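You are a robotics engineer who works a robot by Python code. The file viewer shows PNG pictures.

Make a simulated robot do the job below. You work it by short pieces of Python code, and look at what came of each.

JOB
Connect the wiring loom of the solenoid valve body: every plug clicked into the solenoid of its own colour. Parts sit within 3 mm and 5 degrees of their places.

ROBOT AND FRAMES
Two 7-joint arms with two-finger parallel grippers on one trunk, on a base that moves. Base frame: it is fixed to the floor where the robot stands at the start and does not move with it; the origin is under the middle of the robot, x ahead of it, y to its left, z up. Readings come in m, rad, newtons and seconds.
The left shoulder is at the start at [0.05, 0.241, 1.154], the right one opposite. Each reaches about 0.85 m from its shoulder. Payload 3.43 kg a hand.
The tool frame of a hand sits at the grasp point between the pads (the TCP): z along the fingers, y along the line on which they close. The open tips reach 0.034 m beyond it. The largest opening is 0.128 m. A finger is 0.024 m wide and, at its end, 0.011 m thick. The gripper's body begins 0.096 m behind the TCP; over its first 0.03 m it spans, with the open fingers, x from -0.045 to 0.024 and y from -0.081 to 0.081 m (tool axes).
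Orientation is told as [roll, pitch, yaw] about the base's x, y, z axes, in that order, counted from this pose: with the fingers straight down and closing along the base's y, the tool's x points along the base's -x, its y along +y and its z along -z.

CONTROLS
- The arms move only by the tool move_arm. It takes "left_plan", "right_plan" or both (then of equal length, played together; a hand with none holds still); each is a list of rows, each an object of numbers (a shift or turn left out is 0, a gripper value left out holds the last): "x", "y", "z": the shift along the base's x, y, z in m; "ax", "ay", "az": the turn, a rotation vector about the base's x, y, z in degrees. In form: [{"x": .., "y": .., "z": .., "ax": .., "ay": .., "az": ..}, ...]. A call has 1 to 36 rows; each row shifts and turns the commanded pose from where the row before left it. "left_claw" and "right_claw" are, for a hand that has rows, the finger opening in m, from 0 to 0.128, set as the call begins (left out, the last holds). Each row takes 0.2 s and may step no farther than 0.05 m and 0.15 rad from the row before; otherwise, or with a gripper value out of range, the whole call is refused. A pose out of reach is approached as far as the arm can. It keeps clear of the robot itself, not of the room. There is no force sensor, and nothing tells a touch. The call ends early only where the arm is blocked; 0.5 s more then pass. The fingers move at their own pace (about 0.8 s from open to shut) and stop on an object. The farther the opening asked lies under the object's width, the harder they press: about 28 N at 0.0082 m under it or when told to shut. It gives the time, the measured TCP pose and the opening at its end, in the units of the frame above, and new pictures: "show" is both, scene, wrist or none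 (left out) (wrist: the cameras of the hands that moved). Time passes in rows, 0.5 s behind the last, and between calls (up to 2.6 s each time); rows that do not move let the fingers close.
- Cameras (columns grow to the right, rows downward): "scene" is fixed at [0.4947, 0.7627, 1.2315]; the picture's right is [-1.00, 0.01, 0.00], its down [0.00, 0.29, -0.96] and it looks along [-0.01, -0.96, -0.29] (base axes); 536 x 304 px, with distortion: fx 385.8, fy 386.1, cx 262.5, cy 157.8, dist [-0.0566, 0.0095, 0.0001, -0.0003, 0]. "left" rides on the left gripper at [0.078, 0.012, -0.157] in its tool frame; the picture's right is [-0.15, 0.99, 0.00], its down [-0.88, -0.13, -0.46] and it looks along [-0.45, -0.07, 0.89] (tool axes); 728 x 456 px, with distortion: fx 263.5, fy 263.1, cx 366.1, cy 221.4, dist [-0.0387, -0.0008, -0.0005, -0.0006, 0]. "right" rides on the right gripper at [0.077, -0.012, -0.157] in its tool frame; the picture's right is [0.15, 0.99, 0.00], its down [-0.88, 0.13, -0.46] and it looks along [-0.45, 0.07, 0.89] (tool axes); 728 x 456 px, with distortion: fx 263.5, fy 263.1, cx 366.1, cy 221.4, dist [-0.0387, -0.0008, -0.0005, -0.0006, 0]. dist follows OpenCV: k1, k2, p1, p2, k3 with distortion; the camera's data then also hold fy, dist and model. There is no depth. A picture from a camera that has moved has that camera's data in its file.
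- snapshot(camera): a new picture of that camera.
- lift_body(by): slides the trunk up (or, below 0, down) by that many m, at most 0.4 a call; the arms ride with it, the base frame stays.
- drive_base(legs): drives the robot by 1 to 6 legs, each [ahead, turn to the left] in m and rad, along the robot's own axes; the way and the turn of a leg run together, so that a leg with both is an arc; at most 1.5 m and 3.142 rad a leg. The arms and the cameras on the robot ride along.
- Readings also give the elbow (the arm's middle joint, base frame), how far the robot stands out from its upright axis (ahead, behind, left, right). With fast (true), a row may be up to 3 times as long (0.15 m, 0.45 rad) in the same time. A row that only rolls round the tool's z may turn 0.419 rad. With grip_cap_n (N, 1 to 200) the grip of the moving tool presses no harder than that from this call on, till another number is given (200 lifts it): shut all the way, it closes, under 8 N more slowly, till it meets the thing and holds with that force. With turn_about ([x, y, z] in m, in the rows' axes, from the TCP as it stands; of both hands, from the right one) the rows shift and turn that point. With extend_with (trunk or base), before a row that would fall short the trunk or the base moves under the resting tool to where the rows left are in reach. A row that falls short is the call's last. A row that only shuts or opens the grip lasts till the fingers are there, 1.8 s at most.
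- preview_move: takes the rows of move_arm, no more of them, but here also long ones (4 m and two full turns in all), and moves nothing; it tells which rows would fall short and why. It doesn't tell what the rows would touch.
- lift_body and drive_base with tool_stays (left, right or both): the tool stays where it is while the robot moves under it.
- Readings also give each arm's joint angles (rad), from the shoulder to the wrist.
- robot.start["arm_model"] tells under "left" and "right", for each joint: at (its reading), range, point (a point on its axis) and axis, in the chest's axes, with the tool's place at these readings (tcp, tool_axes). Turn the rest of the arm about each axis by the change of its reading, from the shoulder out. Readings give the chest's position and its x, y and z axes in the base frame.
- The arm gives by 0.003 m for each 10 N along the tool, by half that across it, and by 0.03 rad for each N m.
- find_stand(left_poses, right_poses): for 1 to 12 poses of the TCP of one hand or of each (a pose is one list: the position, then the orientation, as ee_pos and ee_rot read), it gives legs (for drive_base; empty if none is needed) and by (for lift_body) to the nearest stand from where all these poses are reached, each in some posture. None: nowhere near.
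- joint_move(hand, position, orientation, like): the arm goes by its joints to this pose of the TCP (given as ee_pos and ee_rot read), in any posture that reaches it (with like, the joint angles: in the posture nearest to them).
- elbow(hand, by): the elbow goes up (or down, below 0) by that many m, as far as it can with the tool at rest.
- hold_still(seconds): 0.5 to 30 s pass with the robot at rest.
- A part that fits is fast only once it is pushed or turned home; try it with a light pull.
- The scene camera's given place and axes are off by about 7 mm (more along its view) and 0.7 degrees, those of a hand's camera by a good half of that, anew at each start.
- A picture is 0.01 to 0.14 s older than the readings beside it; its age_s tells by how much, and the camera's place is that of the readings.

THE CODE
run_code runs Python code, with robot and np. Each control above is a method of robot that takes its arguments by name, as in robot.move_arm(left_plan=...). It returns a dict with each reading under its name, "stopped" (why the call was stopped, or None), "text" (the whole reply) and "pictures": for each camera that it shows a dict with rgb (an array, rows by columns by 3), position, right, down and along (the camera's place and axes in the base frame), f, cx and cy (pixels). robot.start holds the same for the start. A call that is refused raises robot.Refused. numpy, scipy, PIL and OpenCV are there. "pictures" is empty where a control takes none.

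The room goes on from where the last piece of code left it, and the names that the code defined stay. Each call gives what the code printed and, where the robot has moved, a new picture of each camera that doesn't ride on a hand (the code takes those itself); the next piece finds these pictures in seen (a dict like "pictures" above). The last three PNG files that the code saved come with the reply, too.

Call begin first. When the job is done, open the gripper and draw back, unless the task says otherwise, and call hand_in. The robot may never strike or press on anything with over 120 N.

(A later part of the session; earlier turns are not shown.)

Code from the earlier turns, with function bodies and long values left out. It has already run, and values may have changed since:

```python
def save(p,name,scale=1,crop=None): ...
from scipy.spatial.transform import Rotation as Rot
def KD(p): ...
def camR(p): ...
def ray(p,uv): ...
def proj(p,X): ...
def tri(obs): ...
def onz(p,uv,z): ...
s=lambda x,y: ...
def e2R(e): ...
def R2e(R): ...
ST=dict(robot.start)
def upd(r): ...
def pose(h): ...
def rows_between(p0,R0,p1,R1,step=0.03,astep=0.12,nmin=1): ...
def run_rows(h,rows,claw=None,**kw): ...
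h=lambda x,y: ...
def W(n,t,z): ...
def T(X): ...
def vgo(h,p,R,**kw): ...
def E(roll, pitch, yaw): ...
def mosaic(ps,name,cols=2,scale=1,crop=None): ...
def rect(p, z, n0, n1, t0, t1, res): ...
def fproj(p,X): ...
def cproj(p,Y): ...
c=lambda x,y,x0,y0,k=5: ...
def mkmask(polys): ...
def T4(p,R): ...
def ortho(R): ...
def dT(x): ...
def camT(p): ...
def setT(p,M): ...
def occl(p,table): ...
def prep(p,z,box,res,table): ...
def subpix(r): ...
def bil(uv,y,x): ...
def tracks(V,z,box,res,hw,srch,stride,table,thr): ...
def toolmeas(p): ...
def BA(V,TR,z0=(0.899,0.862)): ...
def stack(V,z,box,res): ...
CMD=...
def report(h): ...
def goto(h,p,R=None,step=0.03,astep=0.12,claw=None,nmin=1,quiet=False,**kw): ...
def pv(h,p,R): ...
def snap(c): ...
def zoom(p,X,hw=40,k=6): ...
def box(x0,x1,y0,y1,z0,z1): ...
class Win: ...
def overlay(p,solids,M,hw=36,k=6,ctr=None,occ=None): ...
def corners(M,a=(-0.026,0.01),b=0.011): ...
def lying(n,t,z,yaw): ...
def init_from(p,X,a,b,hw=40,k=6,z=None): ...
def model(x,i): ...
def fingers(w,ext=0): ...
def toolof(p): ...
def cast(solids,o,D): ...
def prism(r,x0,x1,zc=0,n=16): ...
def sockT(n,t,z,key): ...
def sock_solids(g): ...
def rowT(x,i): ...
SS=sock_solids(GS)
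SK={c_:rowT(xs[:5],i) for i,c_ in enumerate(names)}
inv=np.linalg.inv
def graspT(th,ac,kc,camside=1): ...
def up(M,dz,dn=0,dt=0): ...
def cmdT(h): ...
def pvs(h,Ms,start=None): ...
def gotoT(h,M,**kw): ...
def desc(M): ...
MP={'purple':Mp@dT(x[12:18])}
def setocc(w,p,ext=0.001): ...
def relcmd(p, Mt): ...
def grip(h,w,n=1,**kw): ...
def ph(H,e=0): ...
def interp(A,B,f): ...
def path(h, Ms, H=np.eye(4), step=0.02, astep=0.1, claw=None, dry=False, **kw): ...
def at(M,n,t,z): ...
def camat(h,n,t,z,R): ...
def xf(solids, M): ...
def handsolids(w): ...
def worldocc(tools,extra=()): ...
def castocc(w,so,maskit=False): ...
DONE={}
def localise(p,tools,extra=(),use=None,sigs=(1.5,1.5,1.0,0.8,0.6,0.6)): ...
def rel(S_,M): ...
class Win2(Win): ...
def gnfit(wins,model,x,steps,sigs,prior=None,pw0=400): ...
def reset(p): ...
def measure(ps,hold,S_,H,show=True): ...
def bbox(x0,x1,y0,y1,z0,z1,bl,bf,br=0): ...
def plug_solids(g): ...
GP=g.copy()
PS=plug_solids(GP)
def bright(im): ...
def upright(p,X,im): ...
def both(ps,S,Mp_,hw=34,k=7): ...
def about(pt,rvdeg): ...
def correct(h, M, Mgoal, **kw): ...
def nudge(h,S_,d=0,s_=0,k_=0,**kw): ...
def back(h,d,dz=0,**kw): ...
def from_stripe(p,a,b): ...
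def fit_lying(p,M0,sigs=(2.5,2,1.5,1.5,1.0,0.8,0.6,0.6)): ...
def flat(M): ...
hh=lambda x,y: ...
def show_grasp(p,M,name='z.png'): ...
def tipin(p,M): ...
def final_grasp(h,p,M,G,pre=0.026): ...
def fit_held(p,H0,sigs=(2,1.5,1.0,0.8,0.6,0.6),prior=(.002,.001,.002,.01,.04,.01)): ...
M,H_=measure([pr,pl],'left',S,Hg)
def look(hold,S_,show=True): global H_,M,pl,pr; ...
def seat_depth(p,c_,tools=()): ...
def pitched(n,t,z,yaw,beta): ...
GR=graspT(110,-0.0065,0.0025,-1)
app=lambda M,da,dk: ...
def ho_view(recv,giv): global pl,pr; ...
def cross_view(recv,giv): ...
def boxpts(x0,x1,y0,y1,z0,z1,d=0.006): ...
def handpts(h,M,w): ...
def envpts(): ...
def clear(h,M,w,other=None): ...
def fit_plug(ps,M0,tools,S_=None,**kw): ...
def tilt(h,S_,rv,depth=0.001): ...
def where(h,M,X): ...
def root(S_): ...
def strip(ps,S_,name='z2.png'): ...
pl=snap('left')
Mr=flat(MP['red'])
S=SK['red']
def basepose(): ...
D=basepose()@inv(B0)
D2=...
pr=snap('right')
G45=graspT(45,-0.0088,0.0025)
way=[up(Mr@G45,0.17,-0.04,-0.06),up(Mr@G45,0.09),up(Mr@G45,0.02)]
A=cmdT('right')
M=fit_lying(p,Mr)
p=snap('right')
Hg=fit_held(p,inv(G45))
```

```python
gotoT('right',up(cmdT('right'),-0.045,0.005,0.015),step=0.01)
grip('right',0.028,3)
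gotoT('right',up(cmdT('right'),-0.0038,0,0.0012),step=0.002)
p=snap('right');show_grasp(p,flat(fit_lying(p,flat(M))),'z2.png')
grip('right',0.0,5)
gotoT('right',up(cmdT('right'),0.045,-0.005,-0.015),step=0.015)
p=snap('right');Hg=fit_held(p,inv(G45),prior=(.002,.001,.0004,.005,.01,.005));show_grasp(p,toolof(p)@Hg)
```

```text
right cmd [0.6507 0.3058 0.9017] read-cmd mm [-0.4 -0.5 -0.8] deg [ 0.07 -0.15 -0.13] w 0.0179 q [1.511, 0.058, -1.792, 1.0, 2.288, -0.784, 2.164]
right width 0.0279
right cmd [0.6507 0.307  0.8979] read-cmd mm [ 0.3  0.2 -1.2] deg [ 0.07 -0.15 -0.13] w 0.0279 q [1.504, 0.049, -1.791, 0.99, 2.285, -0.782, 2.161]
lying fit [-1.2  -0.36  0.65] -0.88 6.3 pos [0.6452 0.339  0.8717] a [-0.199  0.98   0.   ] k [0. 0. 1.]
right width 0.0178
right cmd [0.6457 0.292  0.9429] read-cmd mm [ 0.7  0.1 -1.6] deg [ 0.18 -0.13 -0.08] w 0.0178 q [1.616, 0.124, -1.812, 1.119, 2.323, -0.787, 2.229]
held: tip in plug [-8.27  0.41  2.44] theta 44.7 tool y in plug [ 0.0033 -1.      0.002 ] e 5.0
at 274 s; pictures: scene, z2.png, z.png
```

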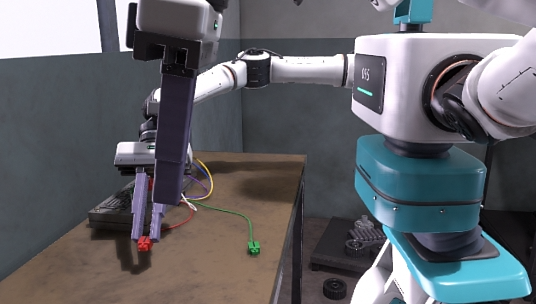

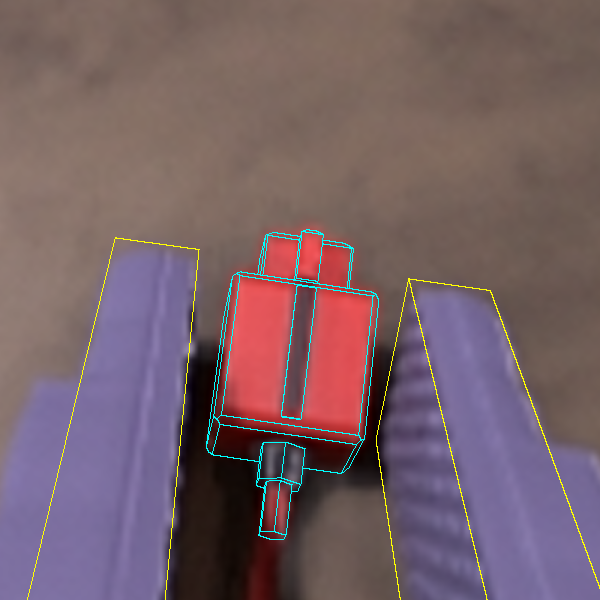

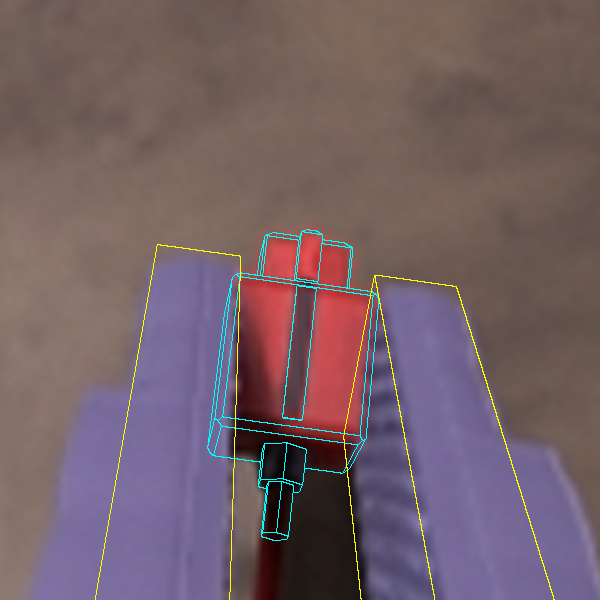

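```python
Hg=inv(graspT(44.8,-0.0085,0.003))@dT([0,0.0004,0,0,0,0])
cur=cmdT('right')@Hg
way=[at(interp(cur,S,0.3),0.63,0.27,0.955),at(interp(cur,S,0.7),0.64,0.20,0.985),at(S,0.67,0.15,0.985)]
for w_ in way: clear('right',w_@inv(Hg),0.02,[(cmdT('left'),0)])
path('right',way,Hg,step=0.015)
pr=snap('right');save(pr,'r.png',2);save(snap('scene'),'s.png',4,(60,90,330,274))
```

```text
right: env 109 table 89 wall 146 other 177
right: env 93 table 121 wall 217 other 176
right: env 73 table 121 wall 199 other 212
right cmd [0.6429 0.1502 1.0175] read-cmd mm [-0.8 -1.2 -0.2] deg [-0.12  0.16  0.31] w 0.018 q [2.372, -0.094, -2.217, 1.838, 1.464, -1.063, 2.077]
at 279 s; pictures: scene, r.png, s.png
```

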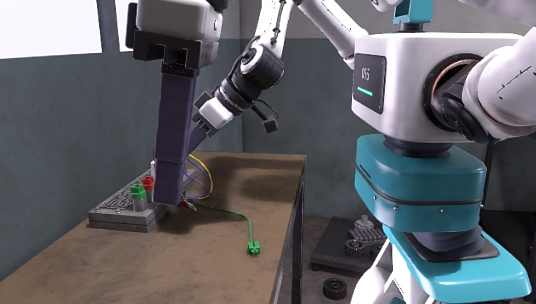

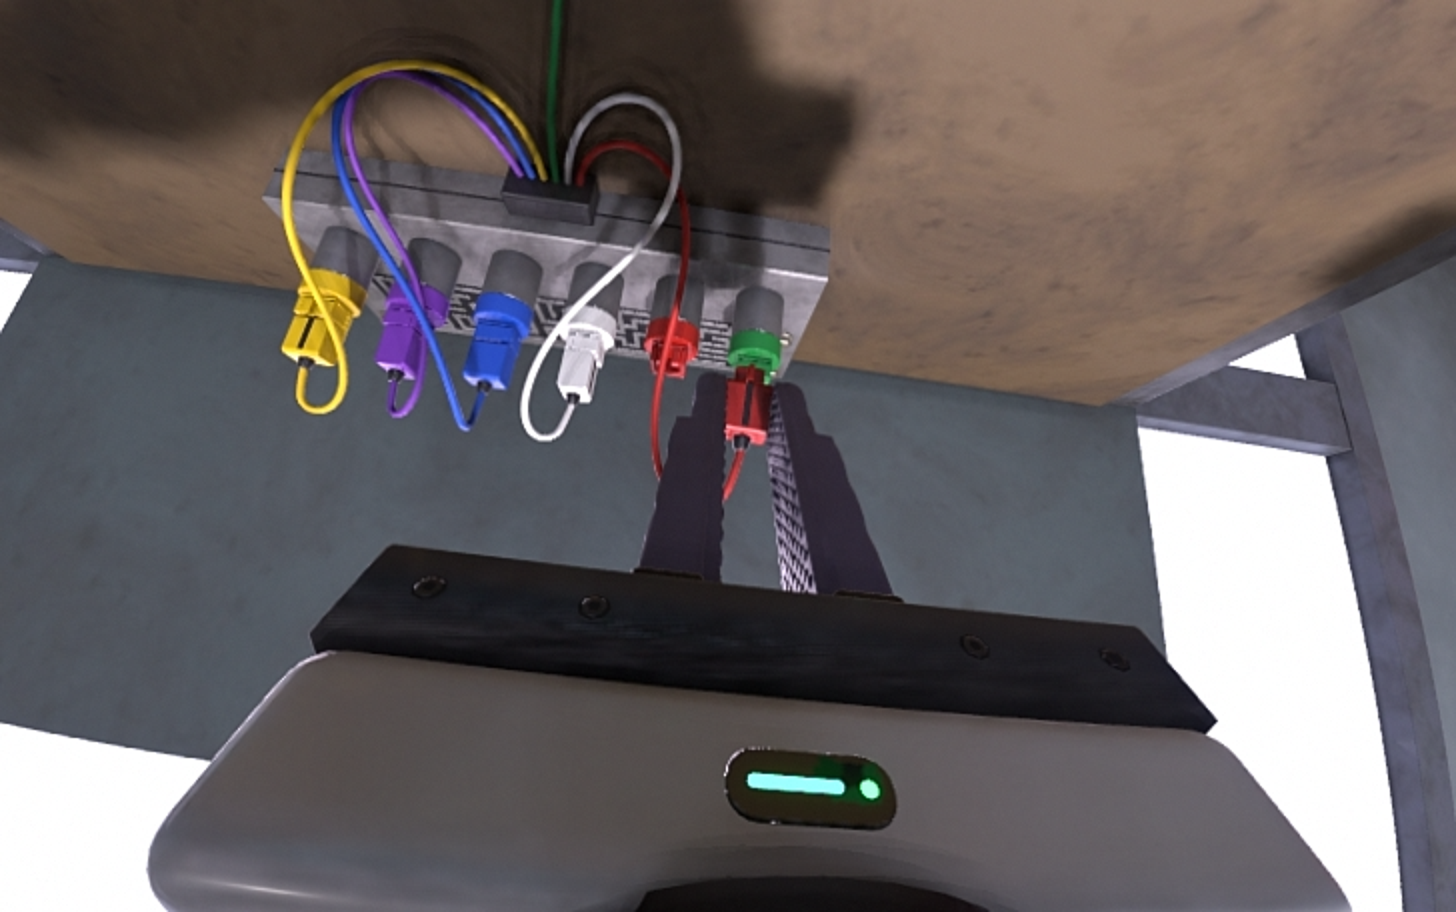

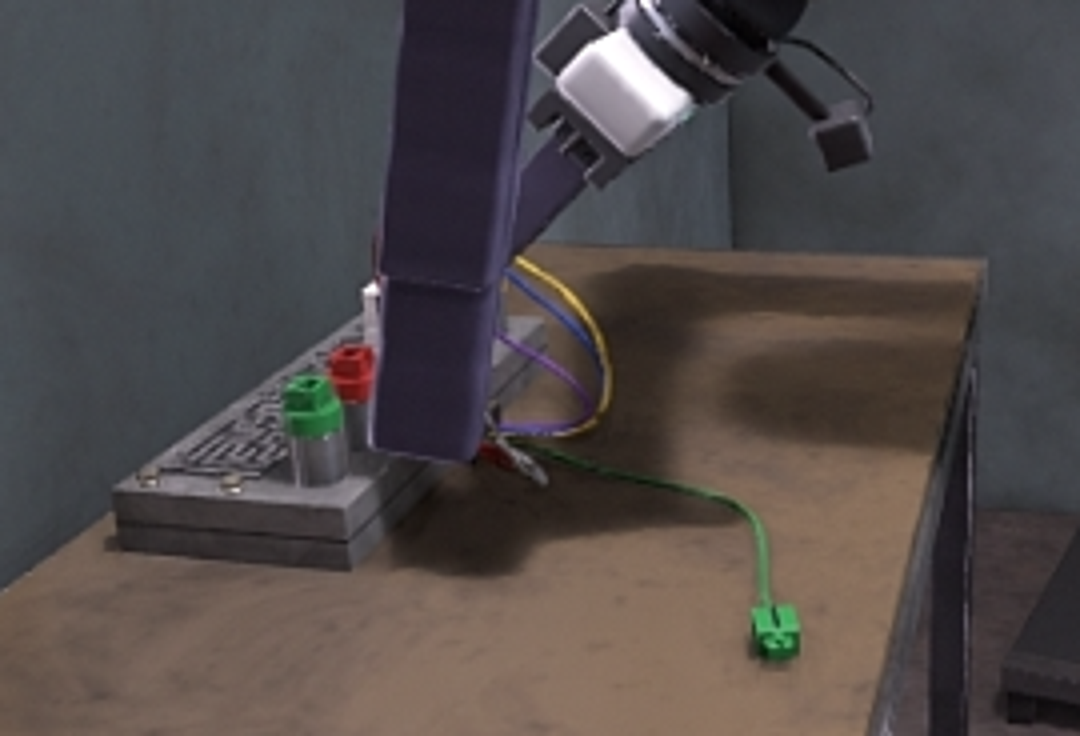

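```python
oth=[(up(S,dz,dn,dt)@inv(Hg),0.034) for dz,dn,dt in((0,0,0),(0.04,0,0),(0.035,-0.067,0.039))]
for cam,e in [((0.73,0.37,0.99),(0,-75,-85)),((0.70,0.36,0.99),(0,-75,-70)),((0.72,0.36,0.995),(0,-70,-75))]:
    Mv=camat('left',*cam,E(*e));print(cam,e,where('left',Mv,S[:3,3]));clear('left',Mv,0,oth);print(pvs('left',[up(Mv,0.06,-0.04,0.08),Mv])[1][:150])
```

```text
(0.73, 0.37, 0.99) (0, -75, -85) (array([352., 124.]), 0.262)
left: env 49 table 94 wall 70 other 15 other 10 other 36
every row is in reach
(0.7, 0.36, 0.99) (0, -75, -70) (array([313., 128.]), 0.254)
left: env 49 table 94 wall 79 other 27 other 14 other 37
every row is in reach
(0.72, 0.36, 0.995) (0, -70, -75) (array([319., 146.]), 0.253)
left: env 36 table 99 wall 63 other 21 other 8 other 46
every row is in reach
at 279 s; pictures: scene
```

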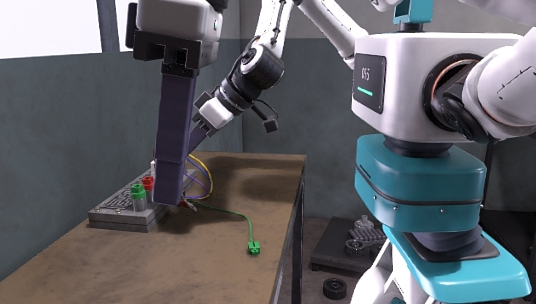

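```python
Mv=camat('left',0.72,0.385,0.99,E(0,-75,-75));clear('left',Mv,0,oth)
CMD['left']=(CMD['left'][0]+W(0,-0.001,-0.001),CMD['left'][1])
path('left',[up(Mv,0.06,-0.04,0.08),Mv],step=0.025)
path('right',[up(S,0.032,-0.015,0.015),up(S,0.028),up(S,0.015)],Hg,step=0.008)
PRI=(.002,.001,.002,.006,.04,.006)
look('right',S);save(pr,'r.png',3,(200,60,520,300));save(pl,'l.png',3,(200,40,520,280))
```

```text
left: env 50 table 94 wall 65 other 41 other 36 other 57
left cmd [0.7483 0.2097 1.0205] read-cmd mm [-0.3  0.5 -0.5] deg [-0.34 -0.08  0.35] w 0.0001 q [1.255, 0.466, -1.152, 0.923, 2.452, -1.141, -1.405]
right cmd [0.7093 0.1115 0.9981] read-cmd mm [-0.4  0.4  0.5] deg [-0.    0.22  0.2 ] w 0.0178 q [2.197, 0.096, -2.234, 1.775, 1.274, -1.084, 1.951]
left loc 1 [-0.87  0.46 -0.84] [-0.02  0.04 -0.02] 5.1
right loc 6 [-0.54  0.37 -0.73] [0.05 0.07 0.22] 6.3
plug fit [ 0.38 -0.97 -0.9 ] [ 0.38  0.56 -0.31] 8.5
nose tip in socket frame mm (depth,side,key): [-6.81 -1.01 -1.24]  root [-15.1   -0.98  -1.2 ]  rot deg (about a,s,k) [ 0.36  0.3  -0.24]
held: tip in plug [-8.92  0.54  3.81] theta 45.4 tool y in plug [ 0.0054 -1.      0.0067] e 0
at 287 s; pictures: scene, z.png, r.png, l.png
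```

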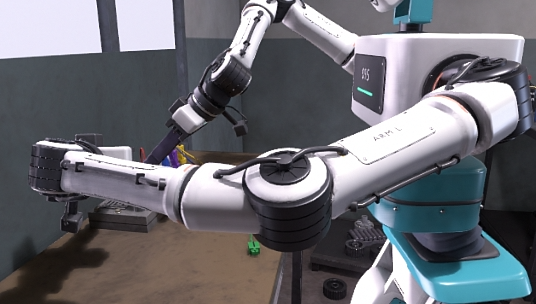

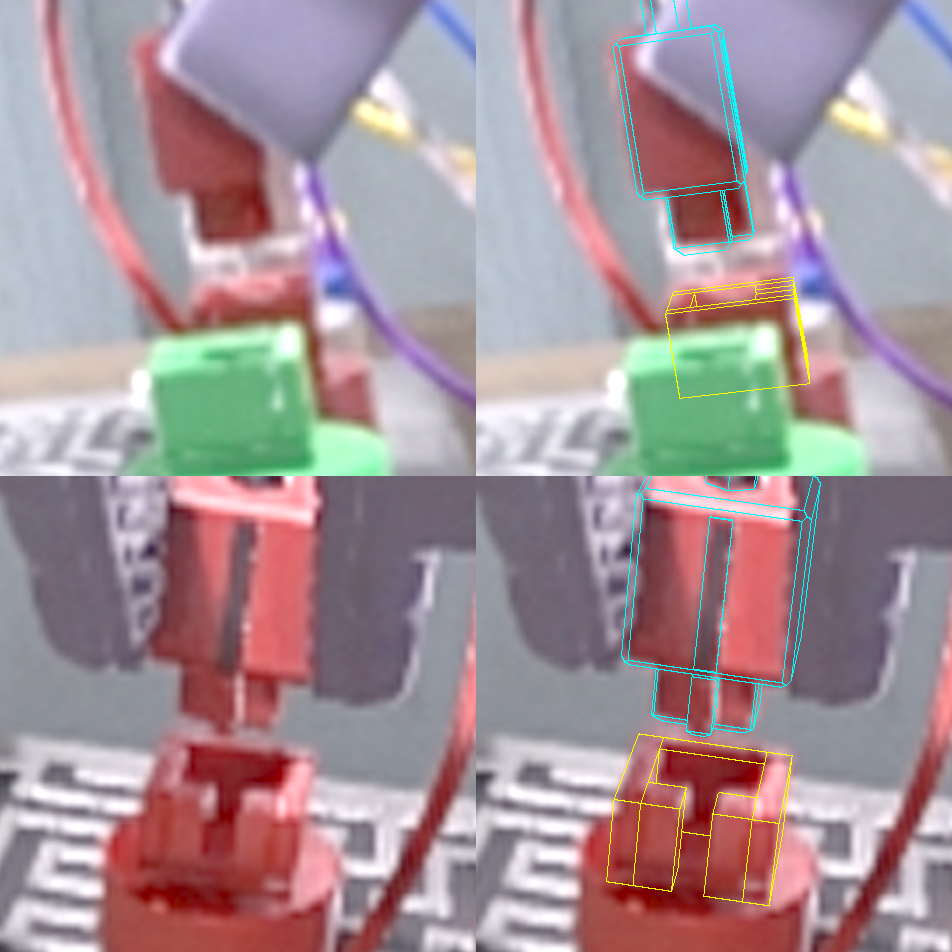

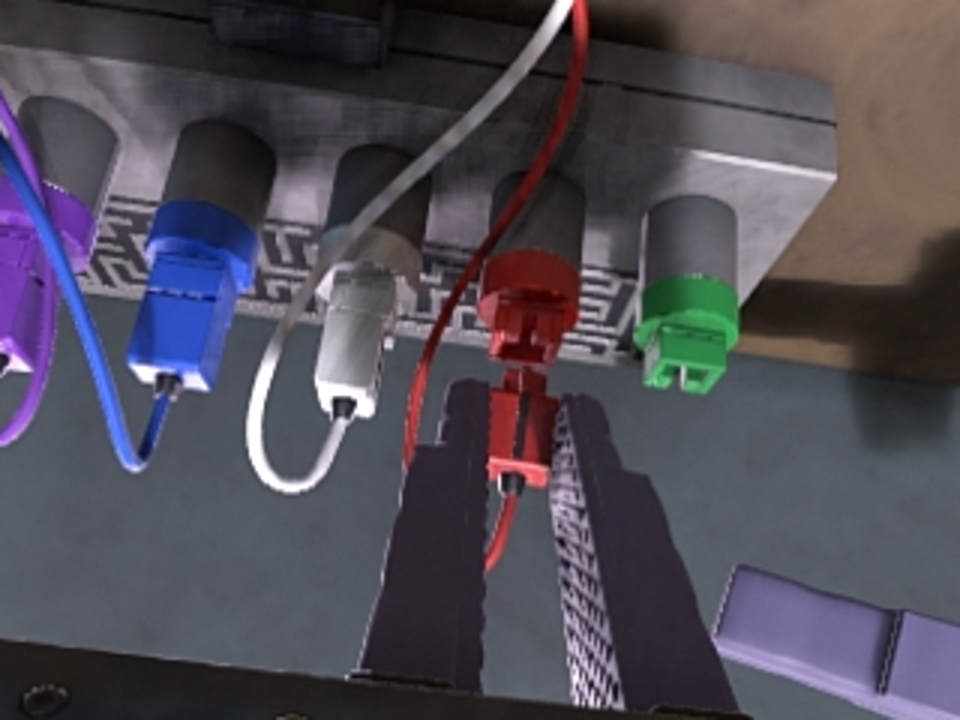

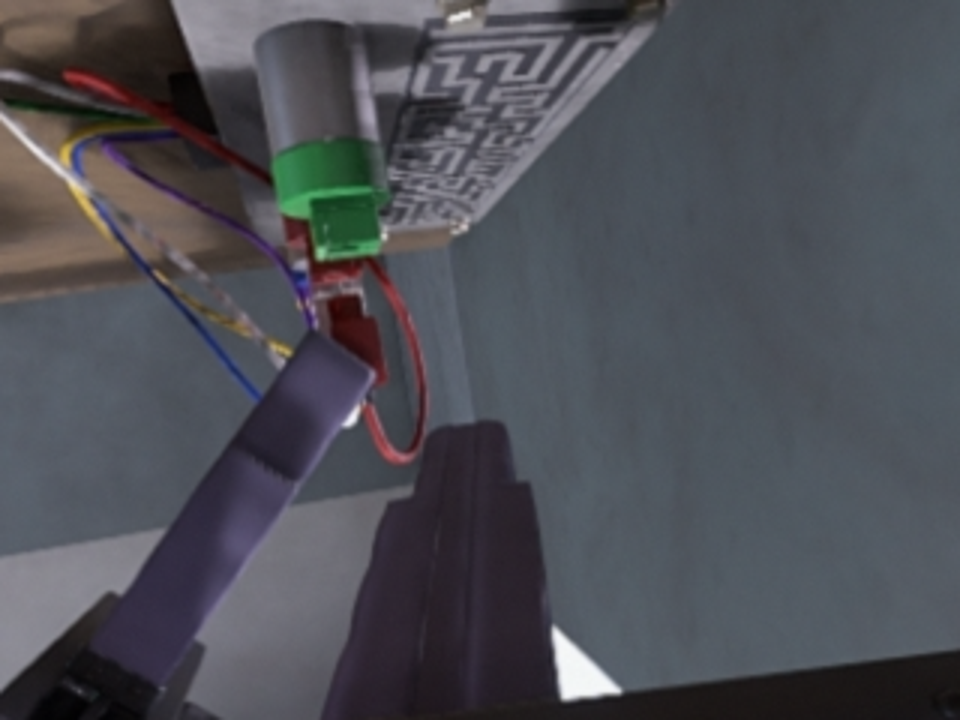

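```python
Hg=H_
correct('right',M,up(S,GP[4]+0.003),step=0.002)
look('right',S)
```

```text
right cmd [0.7083 0.1105 0.9944] read-cmd mm [0.9 0.1 0.2] deg [ 0.24 -0.08 -0.05] w 0.0178 q [2.189, 0.096, -2.239, 1.78, 1.26, -1.082, 1.962]
left loc 1 [-0.71  0.57 -0.88] [ 0.04 -0.03 -0.01] 5.0
right loc 6 [ 0.17  1.28 -0.33] [ 0.13 -0.04  0.23] 6.2
plug fit [ 0.   -0.09 -0.02] [ 0.12 -0.22 -0.42] 8.0
nose tip in socket frame mm (depth,side,key): [-2.15 -0.33 -0.99]  root [-10.43  -0.24  -0.97]  rot deg (about a,s,k) [ 0.47  0.12 -0.57]
held: tip in plug [-8.91  0.57  3.87] theta 45.1 tool y in plug [ 0.0128 -0.9999  0.0087] e 0
at 288 s; pictures: scene, z.png
```

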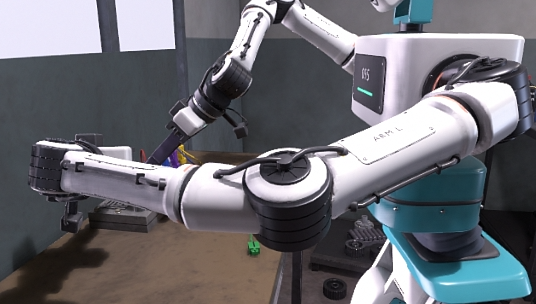

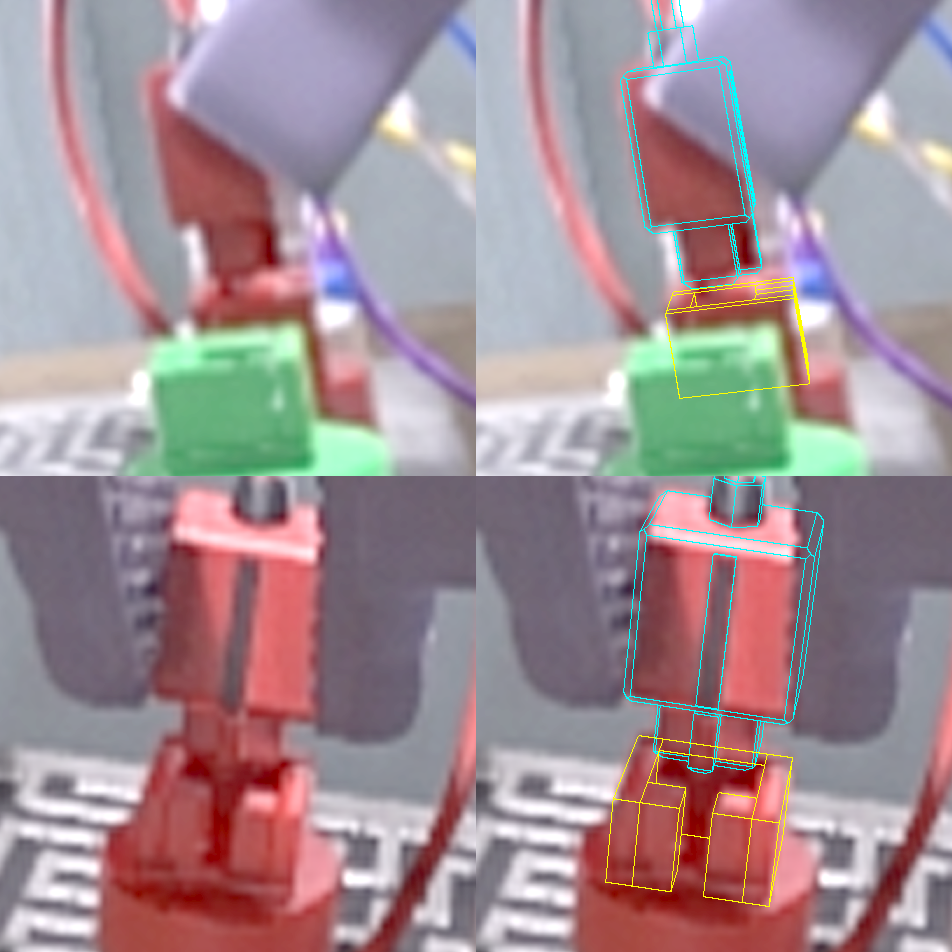

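```python
nudge('right',S,0,0.3,0.9)
nudge('right',S,6,0,0.2,step=0.0015)
look('right',S)
```

```text
right cmd [0.7074 0.1102 0.9944] read-cmd mm [ 0.8  0.7 -0.7] deg [ 0.24 -0.08 -0.16] w 0.0178 q [2.192, 0.096, -2.236, 1.784, 1.262, -1.084, 1.963]
right cmd [0.7072 0.1102 0.9884] read-cmd mm [ 0.2 -0.4  1.5] deg [ 0.33 -0.42 -0.14] w 0.0178 q [2.183, 0.093, -2.243, 1.787, 1.241, -1.086, 1.984]
left loc 1 [-0.74 -0.23 -1.03] [-0.07  0.02  0.02] 4.9
right loc 6 [-0.43 -0.17 -1.38] [0.02 0.07 0.18] 6.1
plug fit [ 0.13 -0.06 -0.03] [ 0.1  -0.59 -0.12] 8.7
nose tip in socket frame mm (depth,side,key): [0.73 0.19 0.09]  root [-7.55  0.27  0.1 ]  rot deg (about a,s,k) [ 0.46  0.12 -0.54]
held: tip in plug [-9.01  0.59  3.93] theta 44.8 tool y in plug [ 0.0075 -0.9999  0.0084] e 0
at 290 s; pictures: scene, z.png
```

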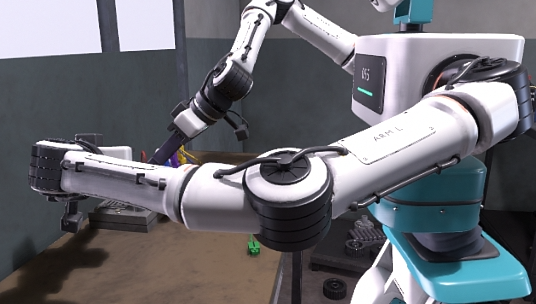

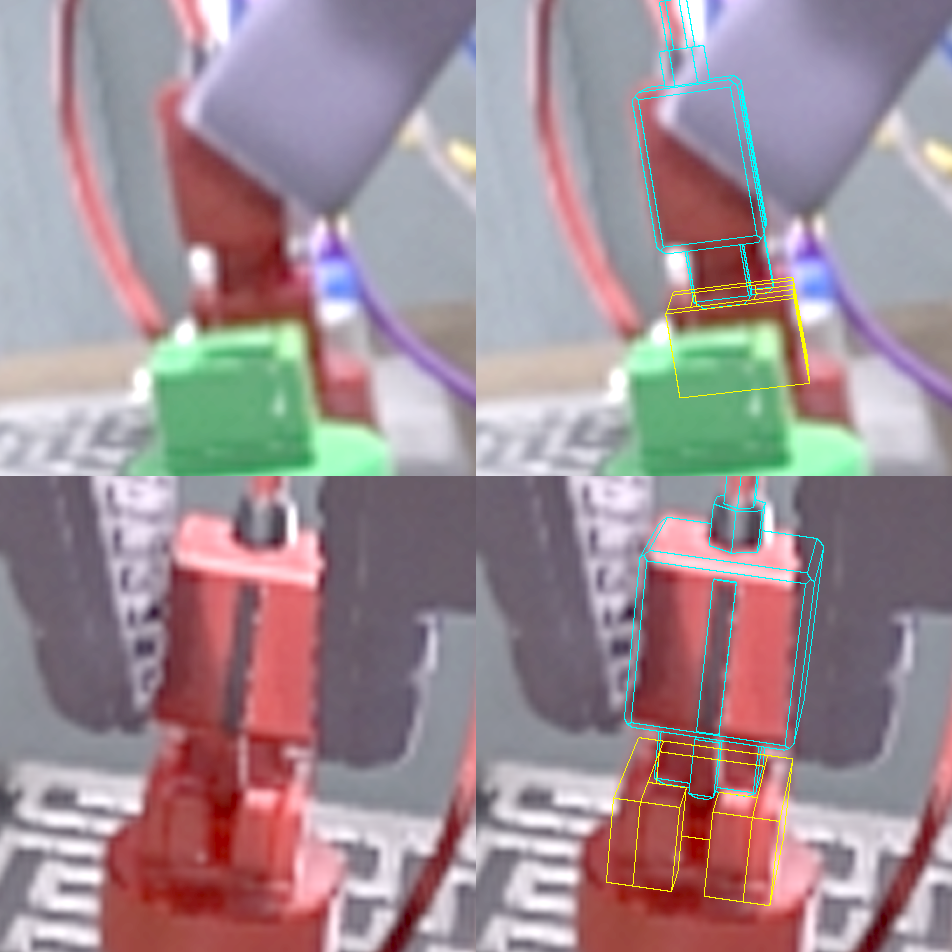

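```python
nudge('right',S,4,-0.2,0.4);look('right',S,False)
assert root(S)>-7
tilt('right',S,[0,-0.7,0],0.002);nudge('right',S,4,0,0.5);look('right',S,False)
if root(S)<-1.2:
    tilt('right',S,[0,-0.5,0],0.003);nudge('right',S,3.5,0,0.4)
look('right',S)
```

```text
right cmd [0.7068 0.1104 0.9844] read-cmd mm [0.7 0.9 4.3] deg [ 0.21 -0.88  0.26] w 0.0178 q [2.178, 0.093, -2.244, 1.792, 1.225, -1.087, 1.993]
left loc 1 [-0.49  1.77 -0.24] [-0.05  0.03  0.01] 4.7
right loc 6 [-0.58  0.57 -1.81] [0.09 0.01 0.28] 6.2
plug fit [-0.04  0.02  0.24] [ 0.07 -0.21 -0.09] 8.4
nose tip in socket frame mm (depth,side,key): [ 1.99  0.06 -0.03]  root [-6.29  0.1   0.11]  rot deg (about a,s,k) [ 0.22  0.92 -0.24]
held: tip in plug [-8.87  0.51  3.6 ] theta 45.2 tool y in plug [ 0.0069 -0.9999  0.0079] e 0
right cmd [0.7072 0.1104 0.9848] read-cmd mm [0.8 1.  4.2] deg [-0.07 -0.84  0.2 ] w 0.0178 q [2.178, 0.094, -2.241, 1.782, 1.244, -1.086, 1.97]
right cmd [0.7067 0.1104 0.9808] read-cmd mm [ 0.1 -0.9  7. ] deg [ 0.05 -1.12  0.15] w 0.0178 q [2.175, 0.093, -2.243, 1.784, 1.236, -1.086, 1.979]
left loc 1 [-0.22  0.5  -0.49] [-0.02 -0.    0.  ] 5.0
right loc 6 [-0.89  0.42 -1.86] [-0.02 -0.08  0.18] 6.0
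plug fit [ 0.01  0.   -0.25] [ 0.24  0.33 -0.27] 7.9
nose tip in socket frame mm (depth,side,key): [ 2.77  0.05 -0.22]  root [-5.51  0.11 -0.09]  rot deg (about a,s,k) [ 0.29  0.91 -0.38]
held: tip in plug [-8.95  0.52  4.01] theta 45.7 tool y in plug [ 0.0099 -0.9999  0.0109] e 0
right cmd [0.707  0.1104 0.9811] read-cmd mm [ 0.1 -0.6  6.4] deg [-0.03 -1.17  0.13] w 0.0178 q [2.173, 0.093, -2.241, 1.777, 1.246, -1.086, 1.967]
right cmd [0.7066 0.1104 0.9776] read-cmd mm [1.8 1.1 6.1] deg [-0.19 -1.29  0.14] w 0.0178 q [2.164, 0.087, -2.243, 1.775, 1.239, -1.087, 1.974]
left loc 1 [-0.31  0.99 -0.23] [-0.02  0.02  0.  ] 5.0
right loc 6 [-0.21  0.94 -0.79] [0.03 0.   0.29] 6.1
plug fit [ 0.19 -0.04 -0.59] [ 0.01  0.01 -0.17] 7.8
nose tip in socket frame mm (depth,side,key): [ 7.72 -0.14 -0.81]  root [-0.57 -0.14 -0.76]  rot deg (about a,s,k) [0.3  0.3  0.02]
held: tip in plug [-9.11  0.56  4.4 ] theta 45.4 tool y in plug [ 0.0084 -0.9999  0.0069] e 0
at 294 s; pictures: scene, z.png
```

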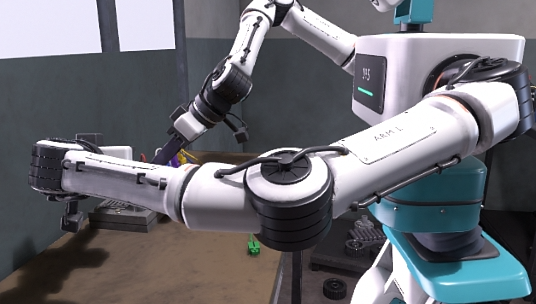

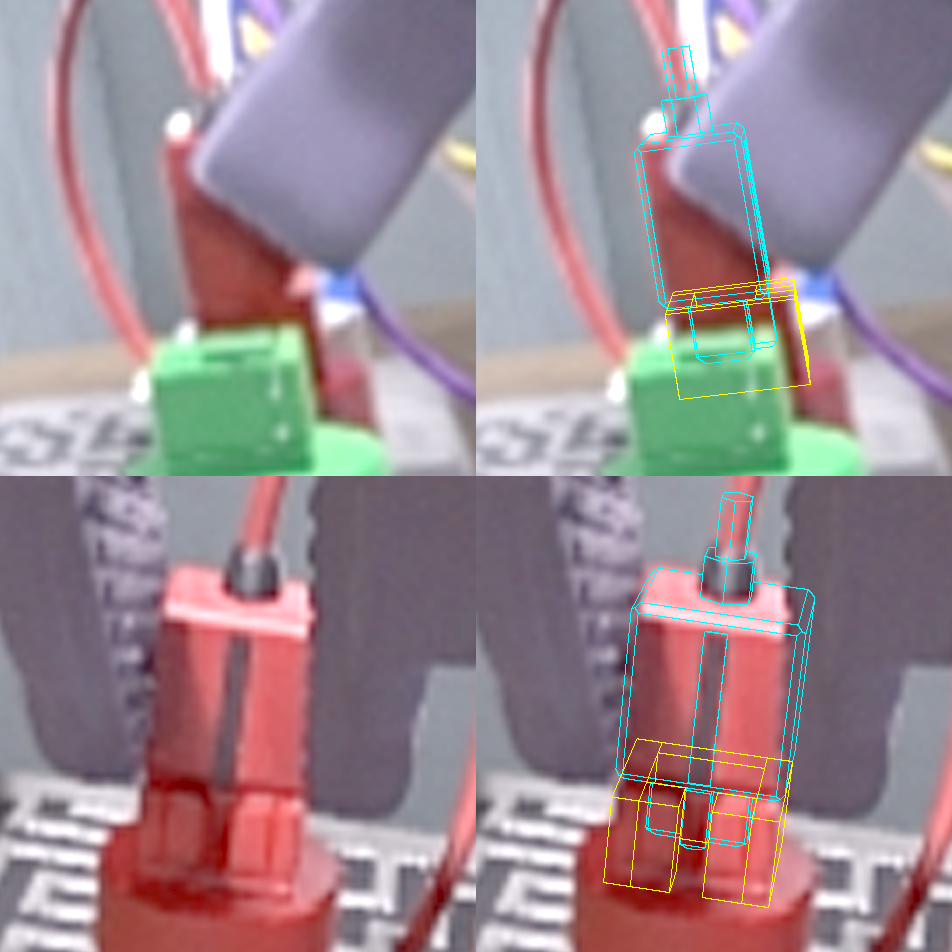

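```python
nudge('right',S,4,0,0.4);look('right',S,False);a_=[pl];b_=[pr]
tilt('right',S,[0,0.9,0],0.003)
nudge('right',S,-10.2,0,-1.6,step=0.002);look('right',S,False);a_.append(pl);b_.append(pr)
nudge('right',S,-3.5,0,0);look('right',S,False);a_.append(pl);b_.append(pr)
strip(a_+b_,S)
```

```text
right cmd [0.7062 0.1104 0.9736] read-cmd mm [1.8 1.2 9.7] deg [-0.15 -1.74 -0.11] w 0.0178 q [2.119, 0.115, -2.201, 1.782, 1.189, -1.14, 1.974]
left loc 1 [-0.16  1.23 -0.61] [ 0.01 -0.   -0.  ] 4.8
right loc 6 [ 0.14  1.05 -1.42] [0.13 0.04 0.37] 6.1
plug fit [ 0.1  -0.07 -0.43] [-0.15  0.04 -0.15] 8.2
nose tip in socket frame mm (depth,side,key): [ 7.95 -0.34 -1.11]  root [-0.33 -0.35 -0.98]  rot deg (about a,s,k) [0.3  0.9  0.04]
held: tip in plug [-9.03  0.58  4.23] theta 45.4 tool y in plug [ 0.0079 -1.      0.0041] e 0
right cmd [0.7058 0.1104 0.9731] read-cmd mm [-0.   0.8  9.7] deg [ 0.3  -1.41 -0.12] w 0.0178 q [2.119, 0.115, -2.204, 1.791, 1.169, -1.141, 1.997]
right cmd [0.7074 0.1104 0.9833] read-cmd mm [ 1.   0.5 -1.1] deg [ 0.04 -0.27 -0.02] w 0.0178 q [2.121, 0.124, -2.194, 1.78, 1.199, -1.136, 1.96]
left loc 1 [-0.94  2.59  0.05] [-0.04  0.04  0.01] 5.1
right loc 6 [-0.22  0.29 -1.96] [0.01 0.04 0.22] 6.2
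plug fit [ 0.3  -0.03 -0.64] [-0.1  -0.43 -0.12] 7.9
nose tip in socket frame mm (depth,side,key): [ 7.91 -0.2  -0.64]  root [-0.38 -0.17 -0.67]  rot deg (about a,s,k) [ 0.16 -0.24 -0.25]
held: tip in plug [-9.18  0.54  4.52] theta 44.9 tool y in plug [ 0.0075 -1.      0.005 ] e 0
right cmd [0.7074 0.1104 0.9868] read-cmd mm [ 1.4  0.5 -4.3] deg [0.15 0.31 0.16] w 0.0178 q [2.121, 0.127, -2.19, 1.777, 1.211, -1.133, 1.946]
left loc 1 [-0.86  1.23 -0.25] [-0.04 -0.   -0.02] 4.9
right loc 6 [ 0.07  0.59 -1.87] [ 0.05 -0.07  0.27] 6.1
plug fit [ 0.19 -0.06 -0.23] [-0.15 -1.09  0.01] 8.4
nose tip in socket frame mm (depth,side,key): [ 7.77 -0.17 -0.27]  root [-0.51 -0.16 -0.5 ]  rot deg (about a,s,k) [ 0.09 -1.52 -0.1 ]
held: tip in plug [-9.03  0.59  4.22] theta 44.3 tool y in plug [ 0.0054 -1.      0.0041] e 0
at 298 s; pictures: scene, z2.png
```

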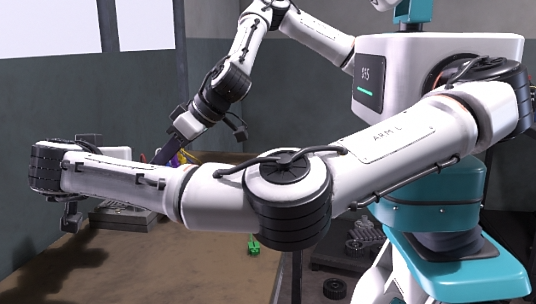

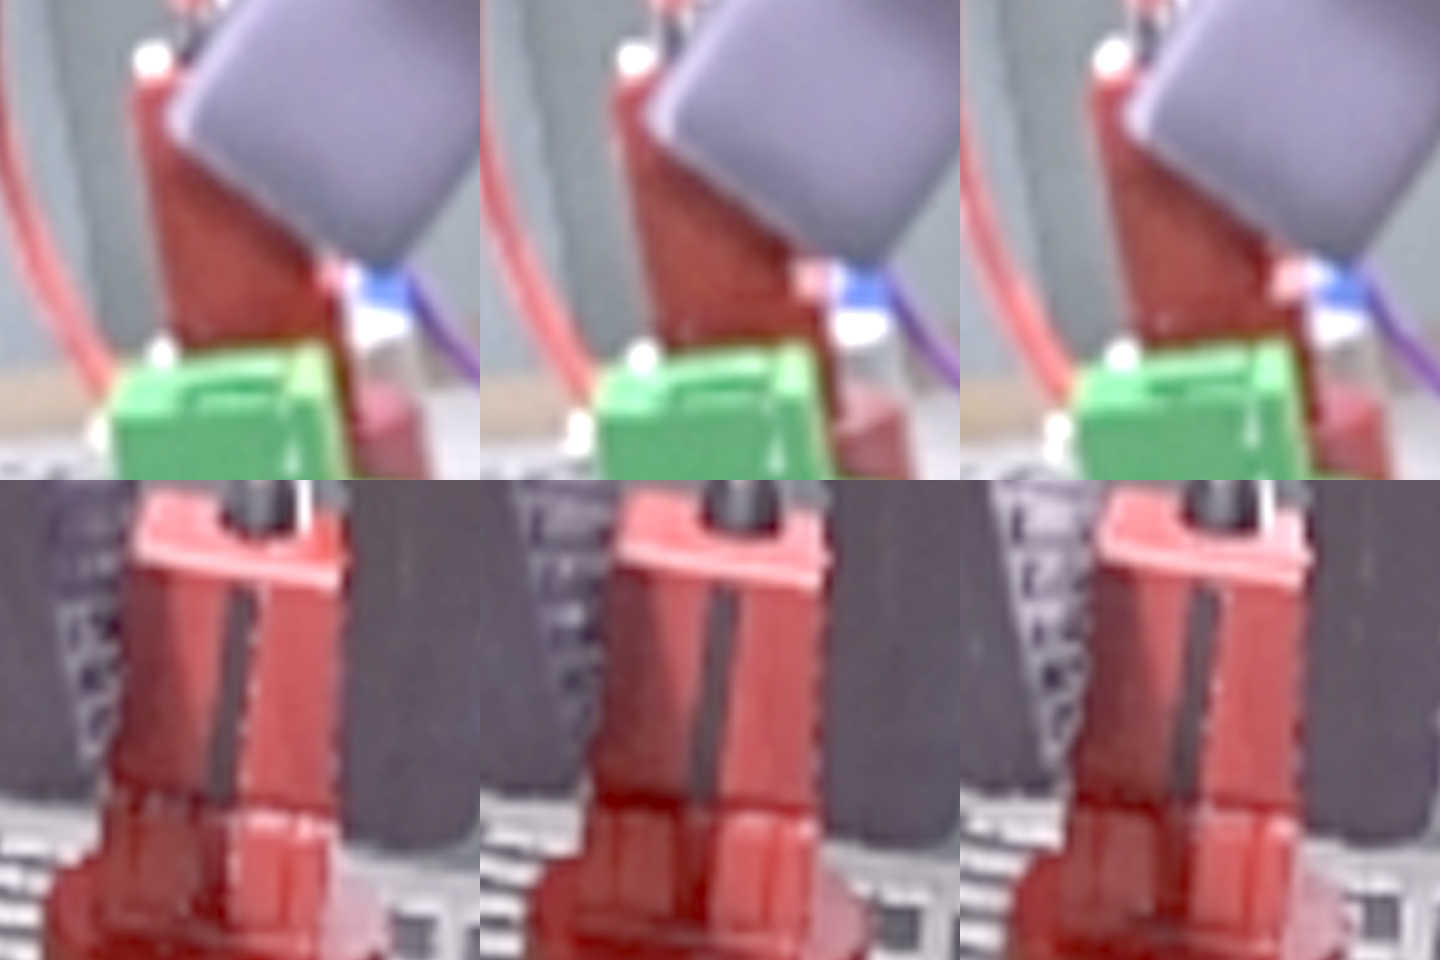

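```python
nudge('right',S,3.5,0,0,step=0.002)
grip('right',0.028,4)
back('left',0.04,0.02,step=0.02)
back('right',0.02,step=0.007);back('right',0.06,step=0.012)
DONE['red']=SK['red'].copy()
pr=snap('right');save(pr,'r.png',2)
path('right',[up(cmdT('right'),0.07,0,-0.12)],step=0.025)
Mg=flat(MP['green']);GN=graspT(0,0.0135,-0.0045);S=SK['green']
HO=pitched(0.565,0.155,0.98,112,70)
print(pvs('left',[up(cmdT('left'),0.05,-0.1,0.04),up(Mg@GN,0.12),up(Mg@GN,0.03),Mg@GN,up(Mg@GN,0.05),HO@GN]))
print(pvs('right',[up(HO@GR,0.08),HO@GR,up(S,0.06,-0.08)@GR,up(S,0.03)@GR,up(S,-0.012)@GR]))
clear('right',HO@GR,0.04);clear('left',HO@GN,0.012)
```

```text
right cmd [0.7074 0.1104 0.9833] read-cmd mm [ 1.2  0.4 -0.9] deg [0.11 0.08 0.  ] w 0.0178 q [2.119, 0.127, -2.19, 1.778, 1.204, -1.134, 1.951]
right width 0.0278
left cmd [0.7383 0.247  1.0509] read-cmd mm [-0.6  0.5 -1.7] deg [-0.16 -0.07  0.34] w 0.0001 q [1.29, 0.545, -1.117, 0.951, 2.452, -1.213, -1.36]
right cmd [0.6934 0.1103 0.9975] read-cmd mm [ 0. -0. -1.] deg [0.24 0.08 0.18] w 0.0278 q [2.154, 0.138, -2.162, 1.826, 1.227, -1.166, 1.963]
right cmd [0.6512 0.1098 1.0402] read-cmd mm [ 0.5 -0.7 -0.4] deg [0.23 0.2  0.12] w 0.0278 q [2.274, 0.15, -2.077, 1.932, 1.346, -1.243, 1.976]
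right cmd [ 0.6512 -0.0102  1.1102] read-cmd mm [ 0.3 -0.2  1.1] deg [0.23 0.2  0.12] w 0.0278 q [2.503, 0.583, -2.107, 2.169, 1.429, -1.255, 1.712]
(8, 'every row is in reach')
(7, 'every row is in reach')
right: env 93 table 115 wall 175
left: env 137 table 66 wall 271
at 305 s; pictures: scene, r.png
```

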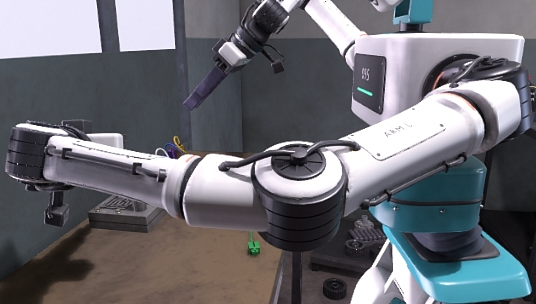

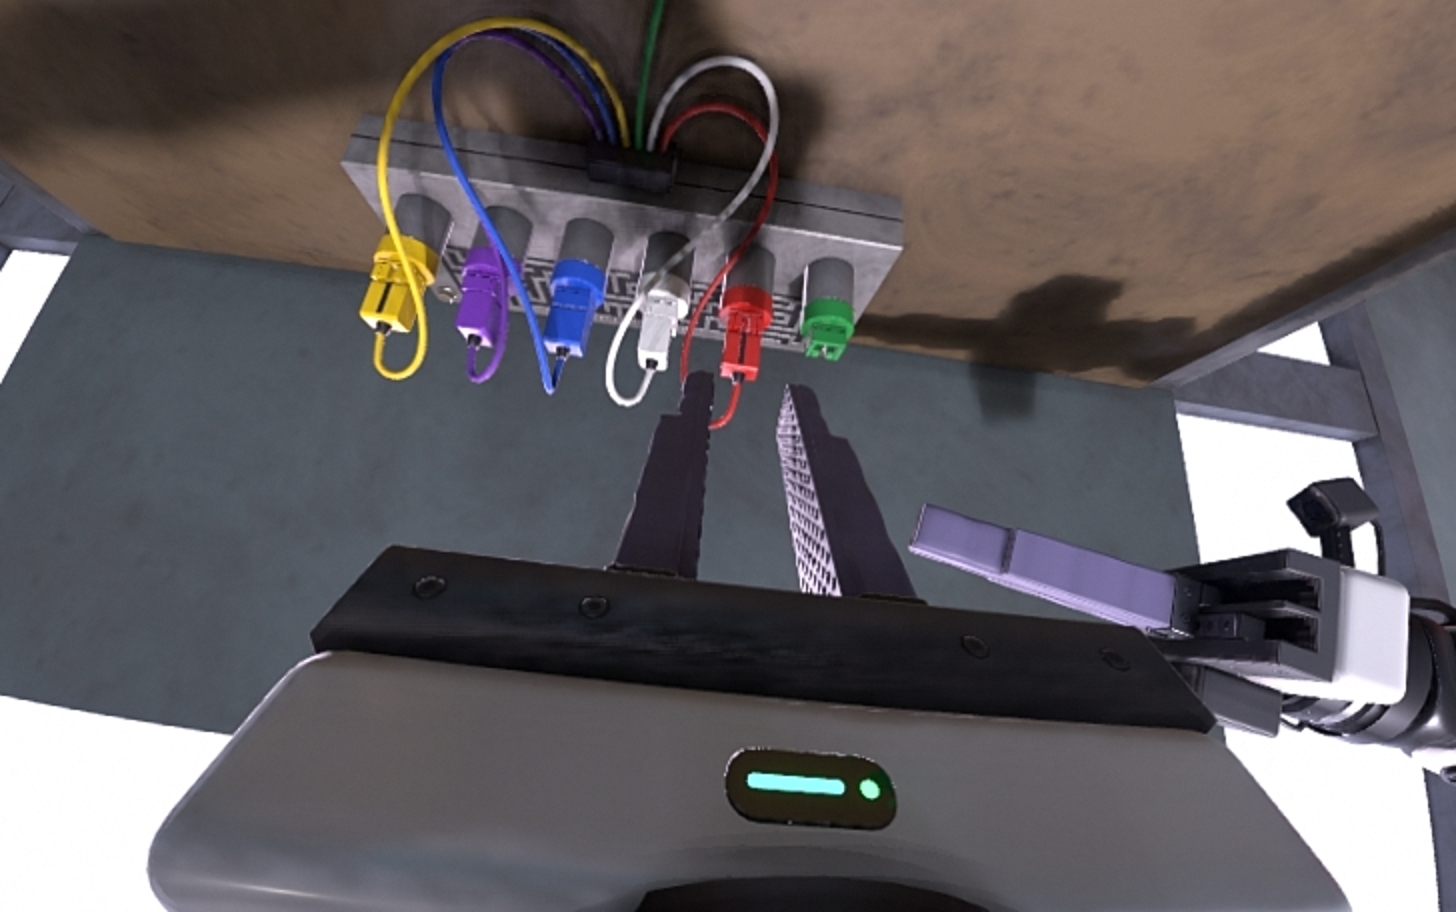

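```python
path('left',[up(cmdT('left'),0.05,-0.1,0.04),up(Mg@GN,0.12),up(Mg@GN,0.02)],claw=0.032,step=0.022)
p=snap('left');M=fit_lying(p,Mg);print(tipin(p,M)*1000);show_grasp(p,M);print(ST['left_elbow'])
```

```text
left cmd [0.4735 0.2471 0.9206] read-cmd mm [1.2 0.1 0.6] deg [-0.3  -0.53  0.37] w 0.0321 q [1.649, 0.702, -1.634, 2.142, 1.607, -1.522, 0.003]
lying fit [1.66 0.29 2.45] 0.03 4.9 pos [0.4771 0.2358 0.8735] a [-0.327  0.945  0.   ] k [0. 0. 1.]
[10.7944 -0.9578 14.294 ]
[0.4413, 0.4542, 1.1683]
at 311 s; pictures: scene, z.png
```

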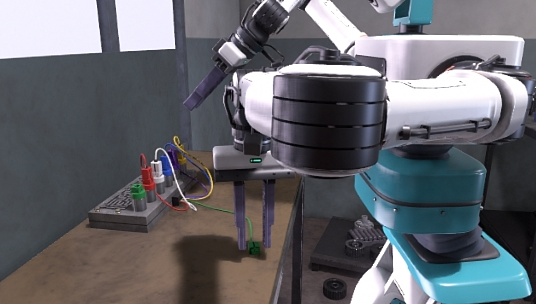

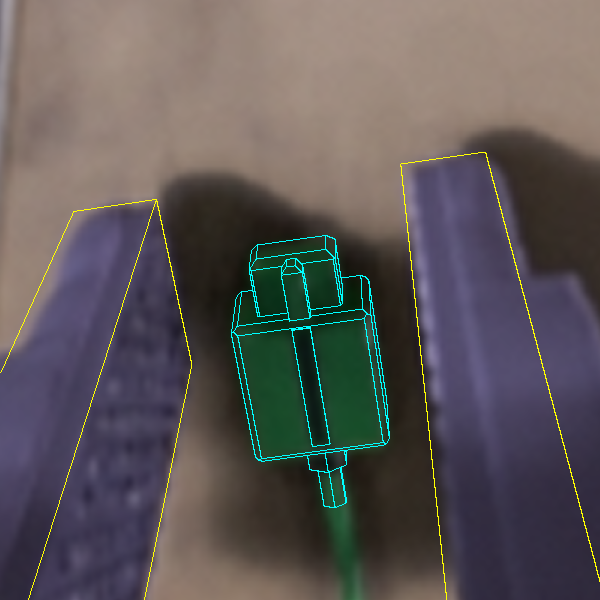

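```python
def fit_flat(p,M0,sigs=(2.5,2,1.5,1.0,0.8,0.6,0.6)):
    M0=flat(M0);w=Win2(p,corners(M0,(-0.03,0.01)),pad=12,ss=2);castocc(w,worldocc([(toolof(p),p['w'])]))
    f=lambda x:M0@dT([x[0],x[1],0,0,0,x[2]])
    x,e=gnfit([w],lambda x,i:(PS,f(x)),np.zeros(3),[.0004,.0004,.03],sigs,prior=[.01,.01,.3]);print(desc(f(x)),e);return f(x)
M=fit_flat(p,M);print(tipin(p,M)*1000)
gotoT('left',relcmd(p,M@GN),step=0.006)
p=snap('left');M=fit_flat(p,M);print(tipin(p,M)*1000)
d=(np.array([0.0136,0.0005,-0.0045])-tipin(p,M))*1000;d[2]=np.clip(d[2],-1.5,1.5);print(d)
nudge('left',M,*d,step=0.002)
grip('left',0.023,2)
p=snap('left');M=fit_flat(p,M);print(tipin(p,M)*1000);show_grasp(p,M)
```

```text
pos [0.4772 0.2348 0.8711] a [-0.33   0.944  0.   ] k [0. 0. 1.] 5.137876033782959
[11.8122 -1.1948 16.7469]
left cmd [0.4721 0.2482 0.8993] read-cmd mm [ 1.3 -0.4 -0. ] deg [-0.3  -0.53  0.15] w 0.0321 q [1.607, 0.702, -1.663, 2.142, 1.55, -1.492, 0.007]
pos [0.4766 0.2348 0.8711] a [-0.334  0.943  0.   ] k [0. 0. 1.] 3.727471351623535
[12.2362 -1.0934 -5.2568]
[1.3638 1.5934 0.7568]
left cmd [0.4702 0.2489 0.9001] read-cmd mm [ 2.5 -1.6  0.6] deg [-0.26 -0.64  0.04] w 0.0321 q [1.607, 0.705, -1.663, 2.145, 1.548, -1.492, 0.007]
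left width 0.0228
pos [0.4769 0.2339 0.8711] a [-0.333  0.943  0.   ] k [0. 0. 1.] 3.6780056953430176
[13.4912 -0.4813 -4.7178]
at 314 s; pictures: scene, z.png
```

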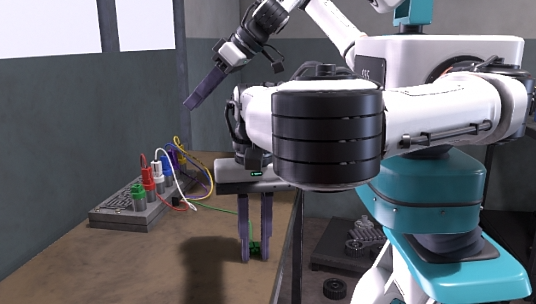

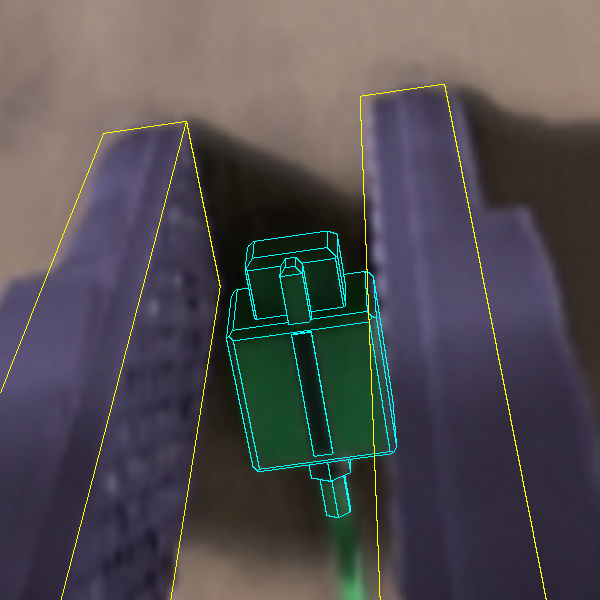

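```python
Hgiv=inv(graspT(0,0.0135,-0.0047))@dT([0,-0.0007,0,0,0,0])
grip('left',0.016,2);grip('left',0.0,5)
assert 0.009<ST['left_width']<0.013
cur=cmdT('left')@Hgiv
path('left',[up(cur,0.03,0.015,-0.012),at(interp(cur,HO,0.4),0.525,0.195,0.94),HO],Hgiv,step=0.015)
pl=snap('left');HOm=toolof(pl)@Hgiv
w1=up(app(HOm,-0.07,0.02)@GR,0.03,0,-0.06);w2=app(HOm,-0.07,0.02)@GR
A=cmdT('right')
for f in (0.33,0.66,1): clear('right',interp(A,w1,f),0.045,[(cmdT('left'),0.011)])
path('right',[w1,w2],claw=0.045,step=0.025)
pl=snap('left');pr=snap('right');save(pr,'r.png',2);save(pl,'l.png',2)
```

```text
left width 0.0163
left width 0.0109
left cmd [0.5523 0.1845 0.9773] read-cmd mm [ 0.9 -0.9  0.5] deg [-0.45 -0.31  0.66] w 0.0109 q [0.997, 1.07, -1.229, 2.061, 2.15, -0.524, -0.976]
right: env 123 table 215 wall 203 other 152
right: env 137 table 217 wall 201 other 134
right: env 163 table 220 wall 172 other 126
right cmd [0.5758 0.1295 1.0878] read-cmd mm [ 1.3  0.4 -0.5] deg [-0.03 -0.03  0.05] w 0.0449 q [1.948, 0.6, -1.712, 1.653, 2.372, -1.119, -0.829]
at 325 s; pictures: scene, r.png, l.png
```

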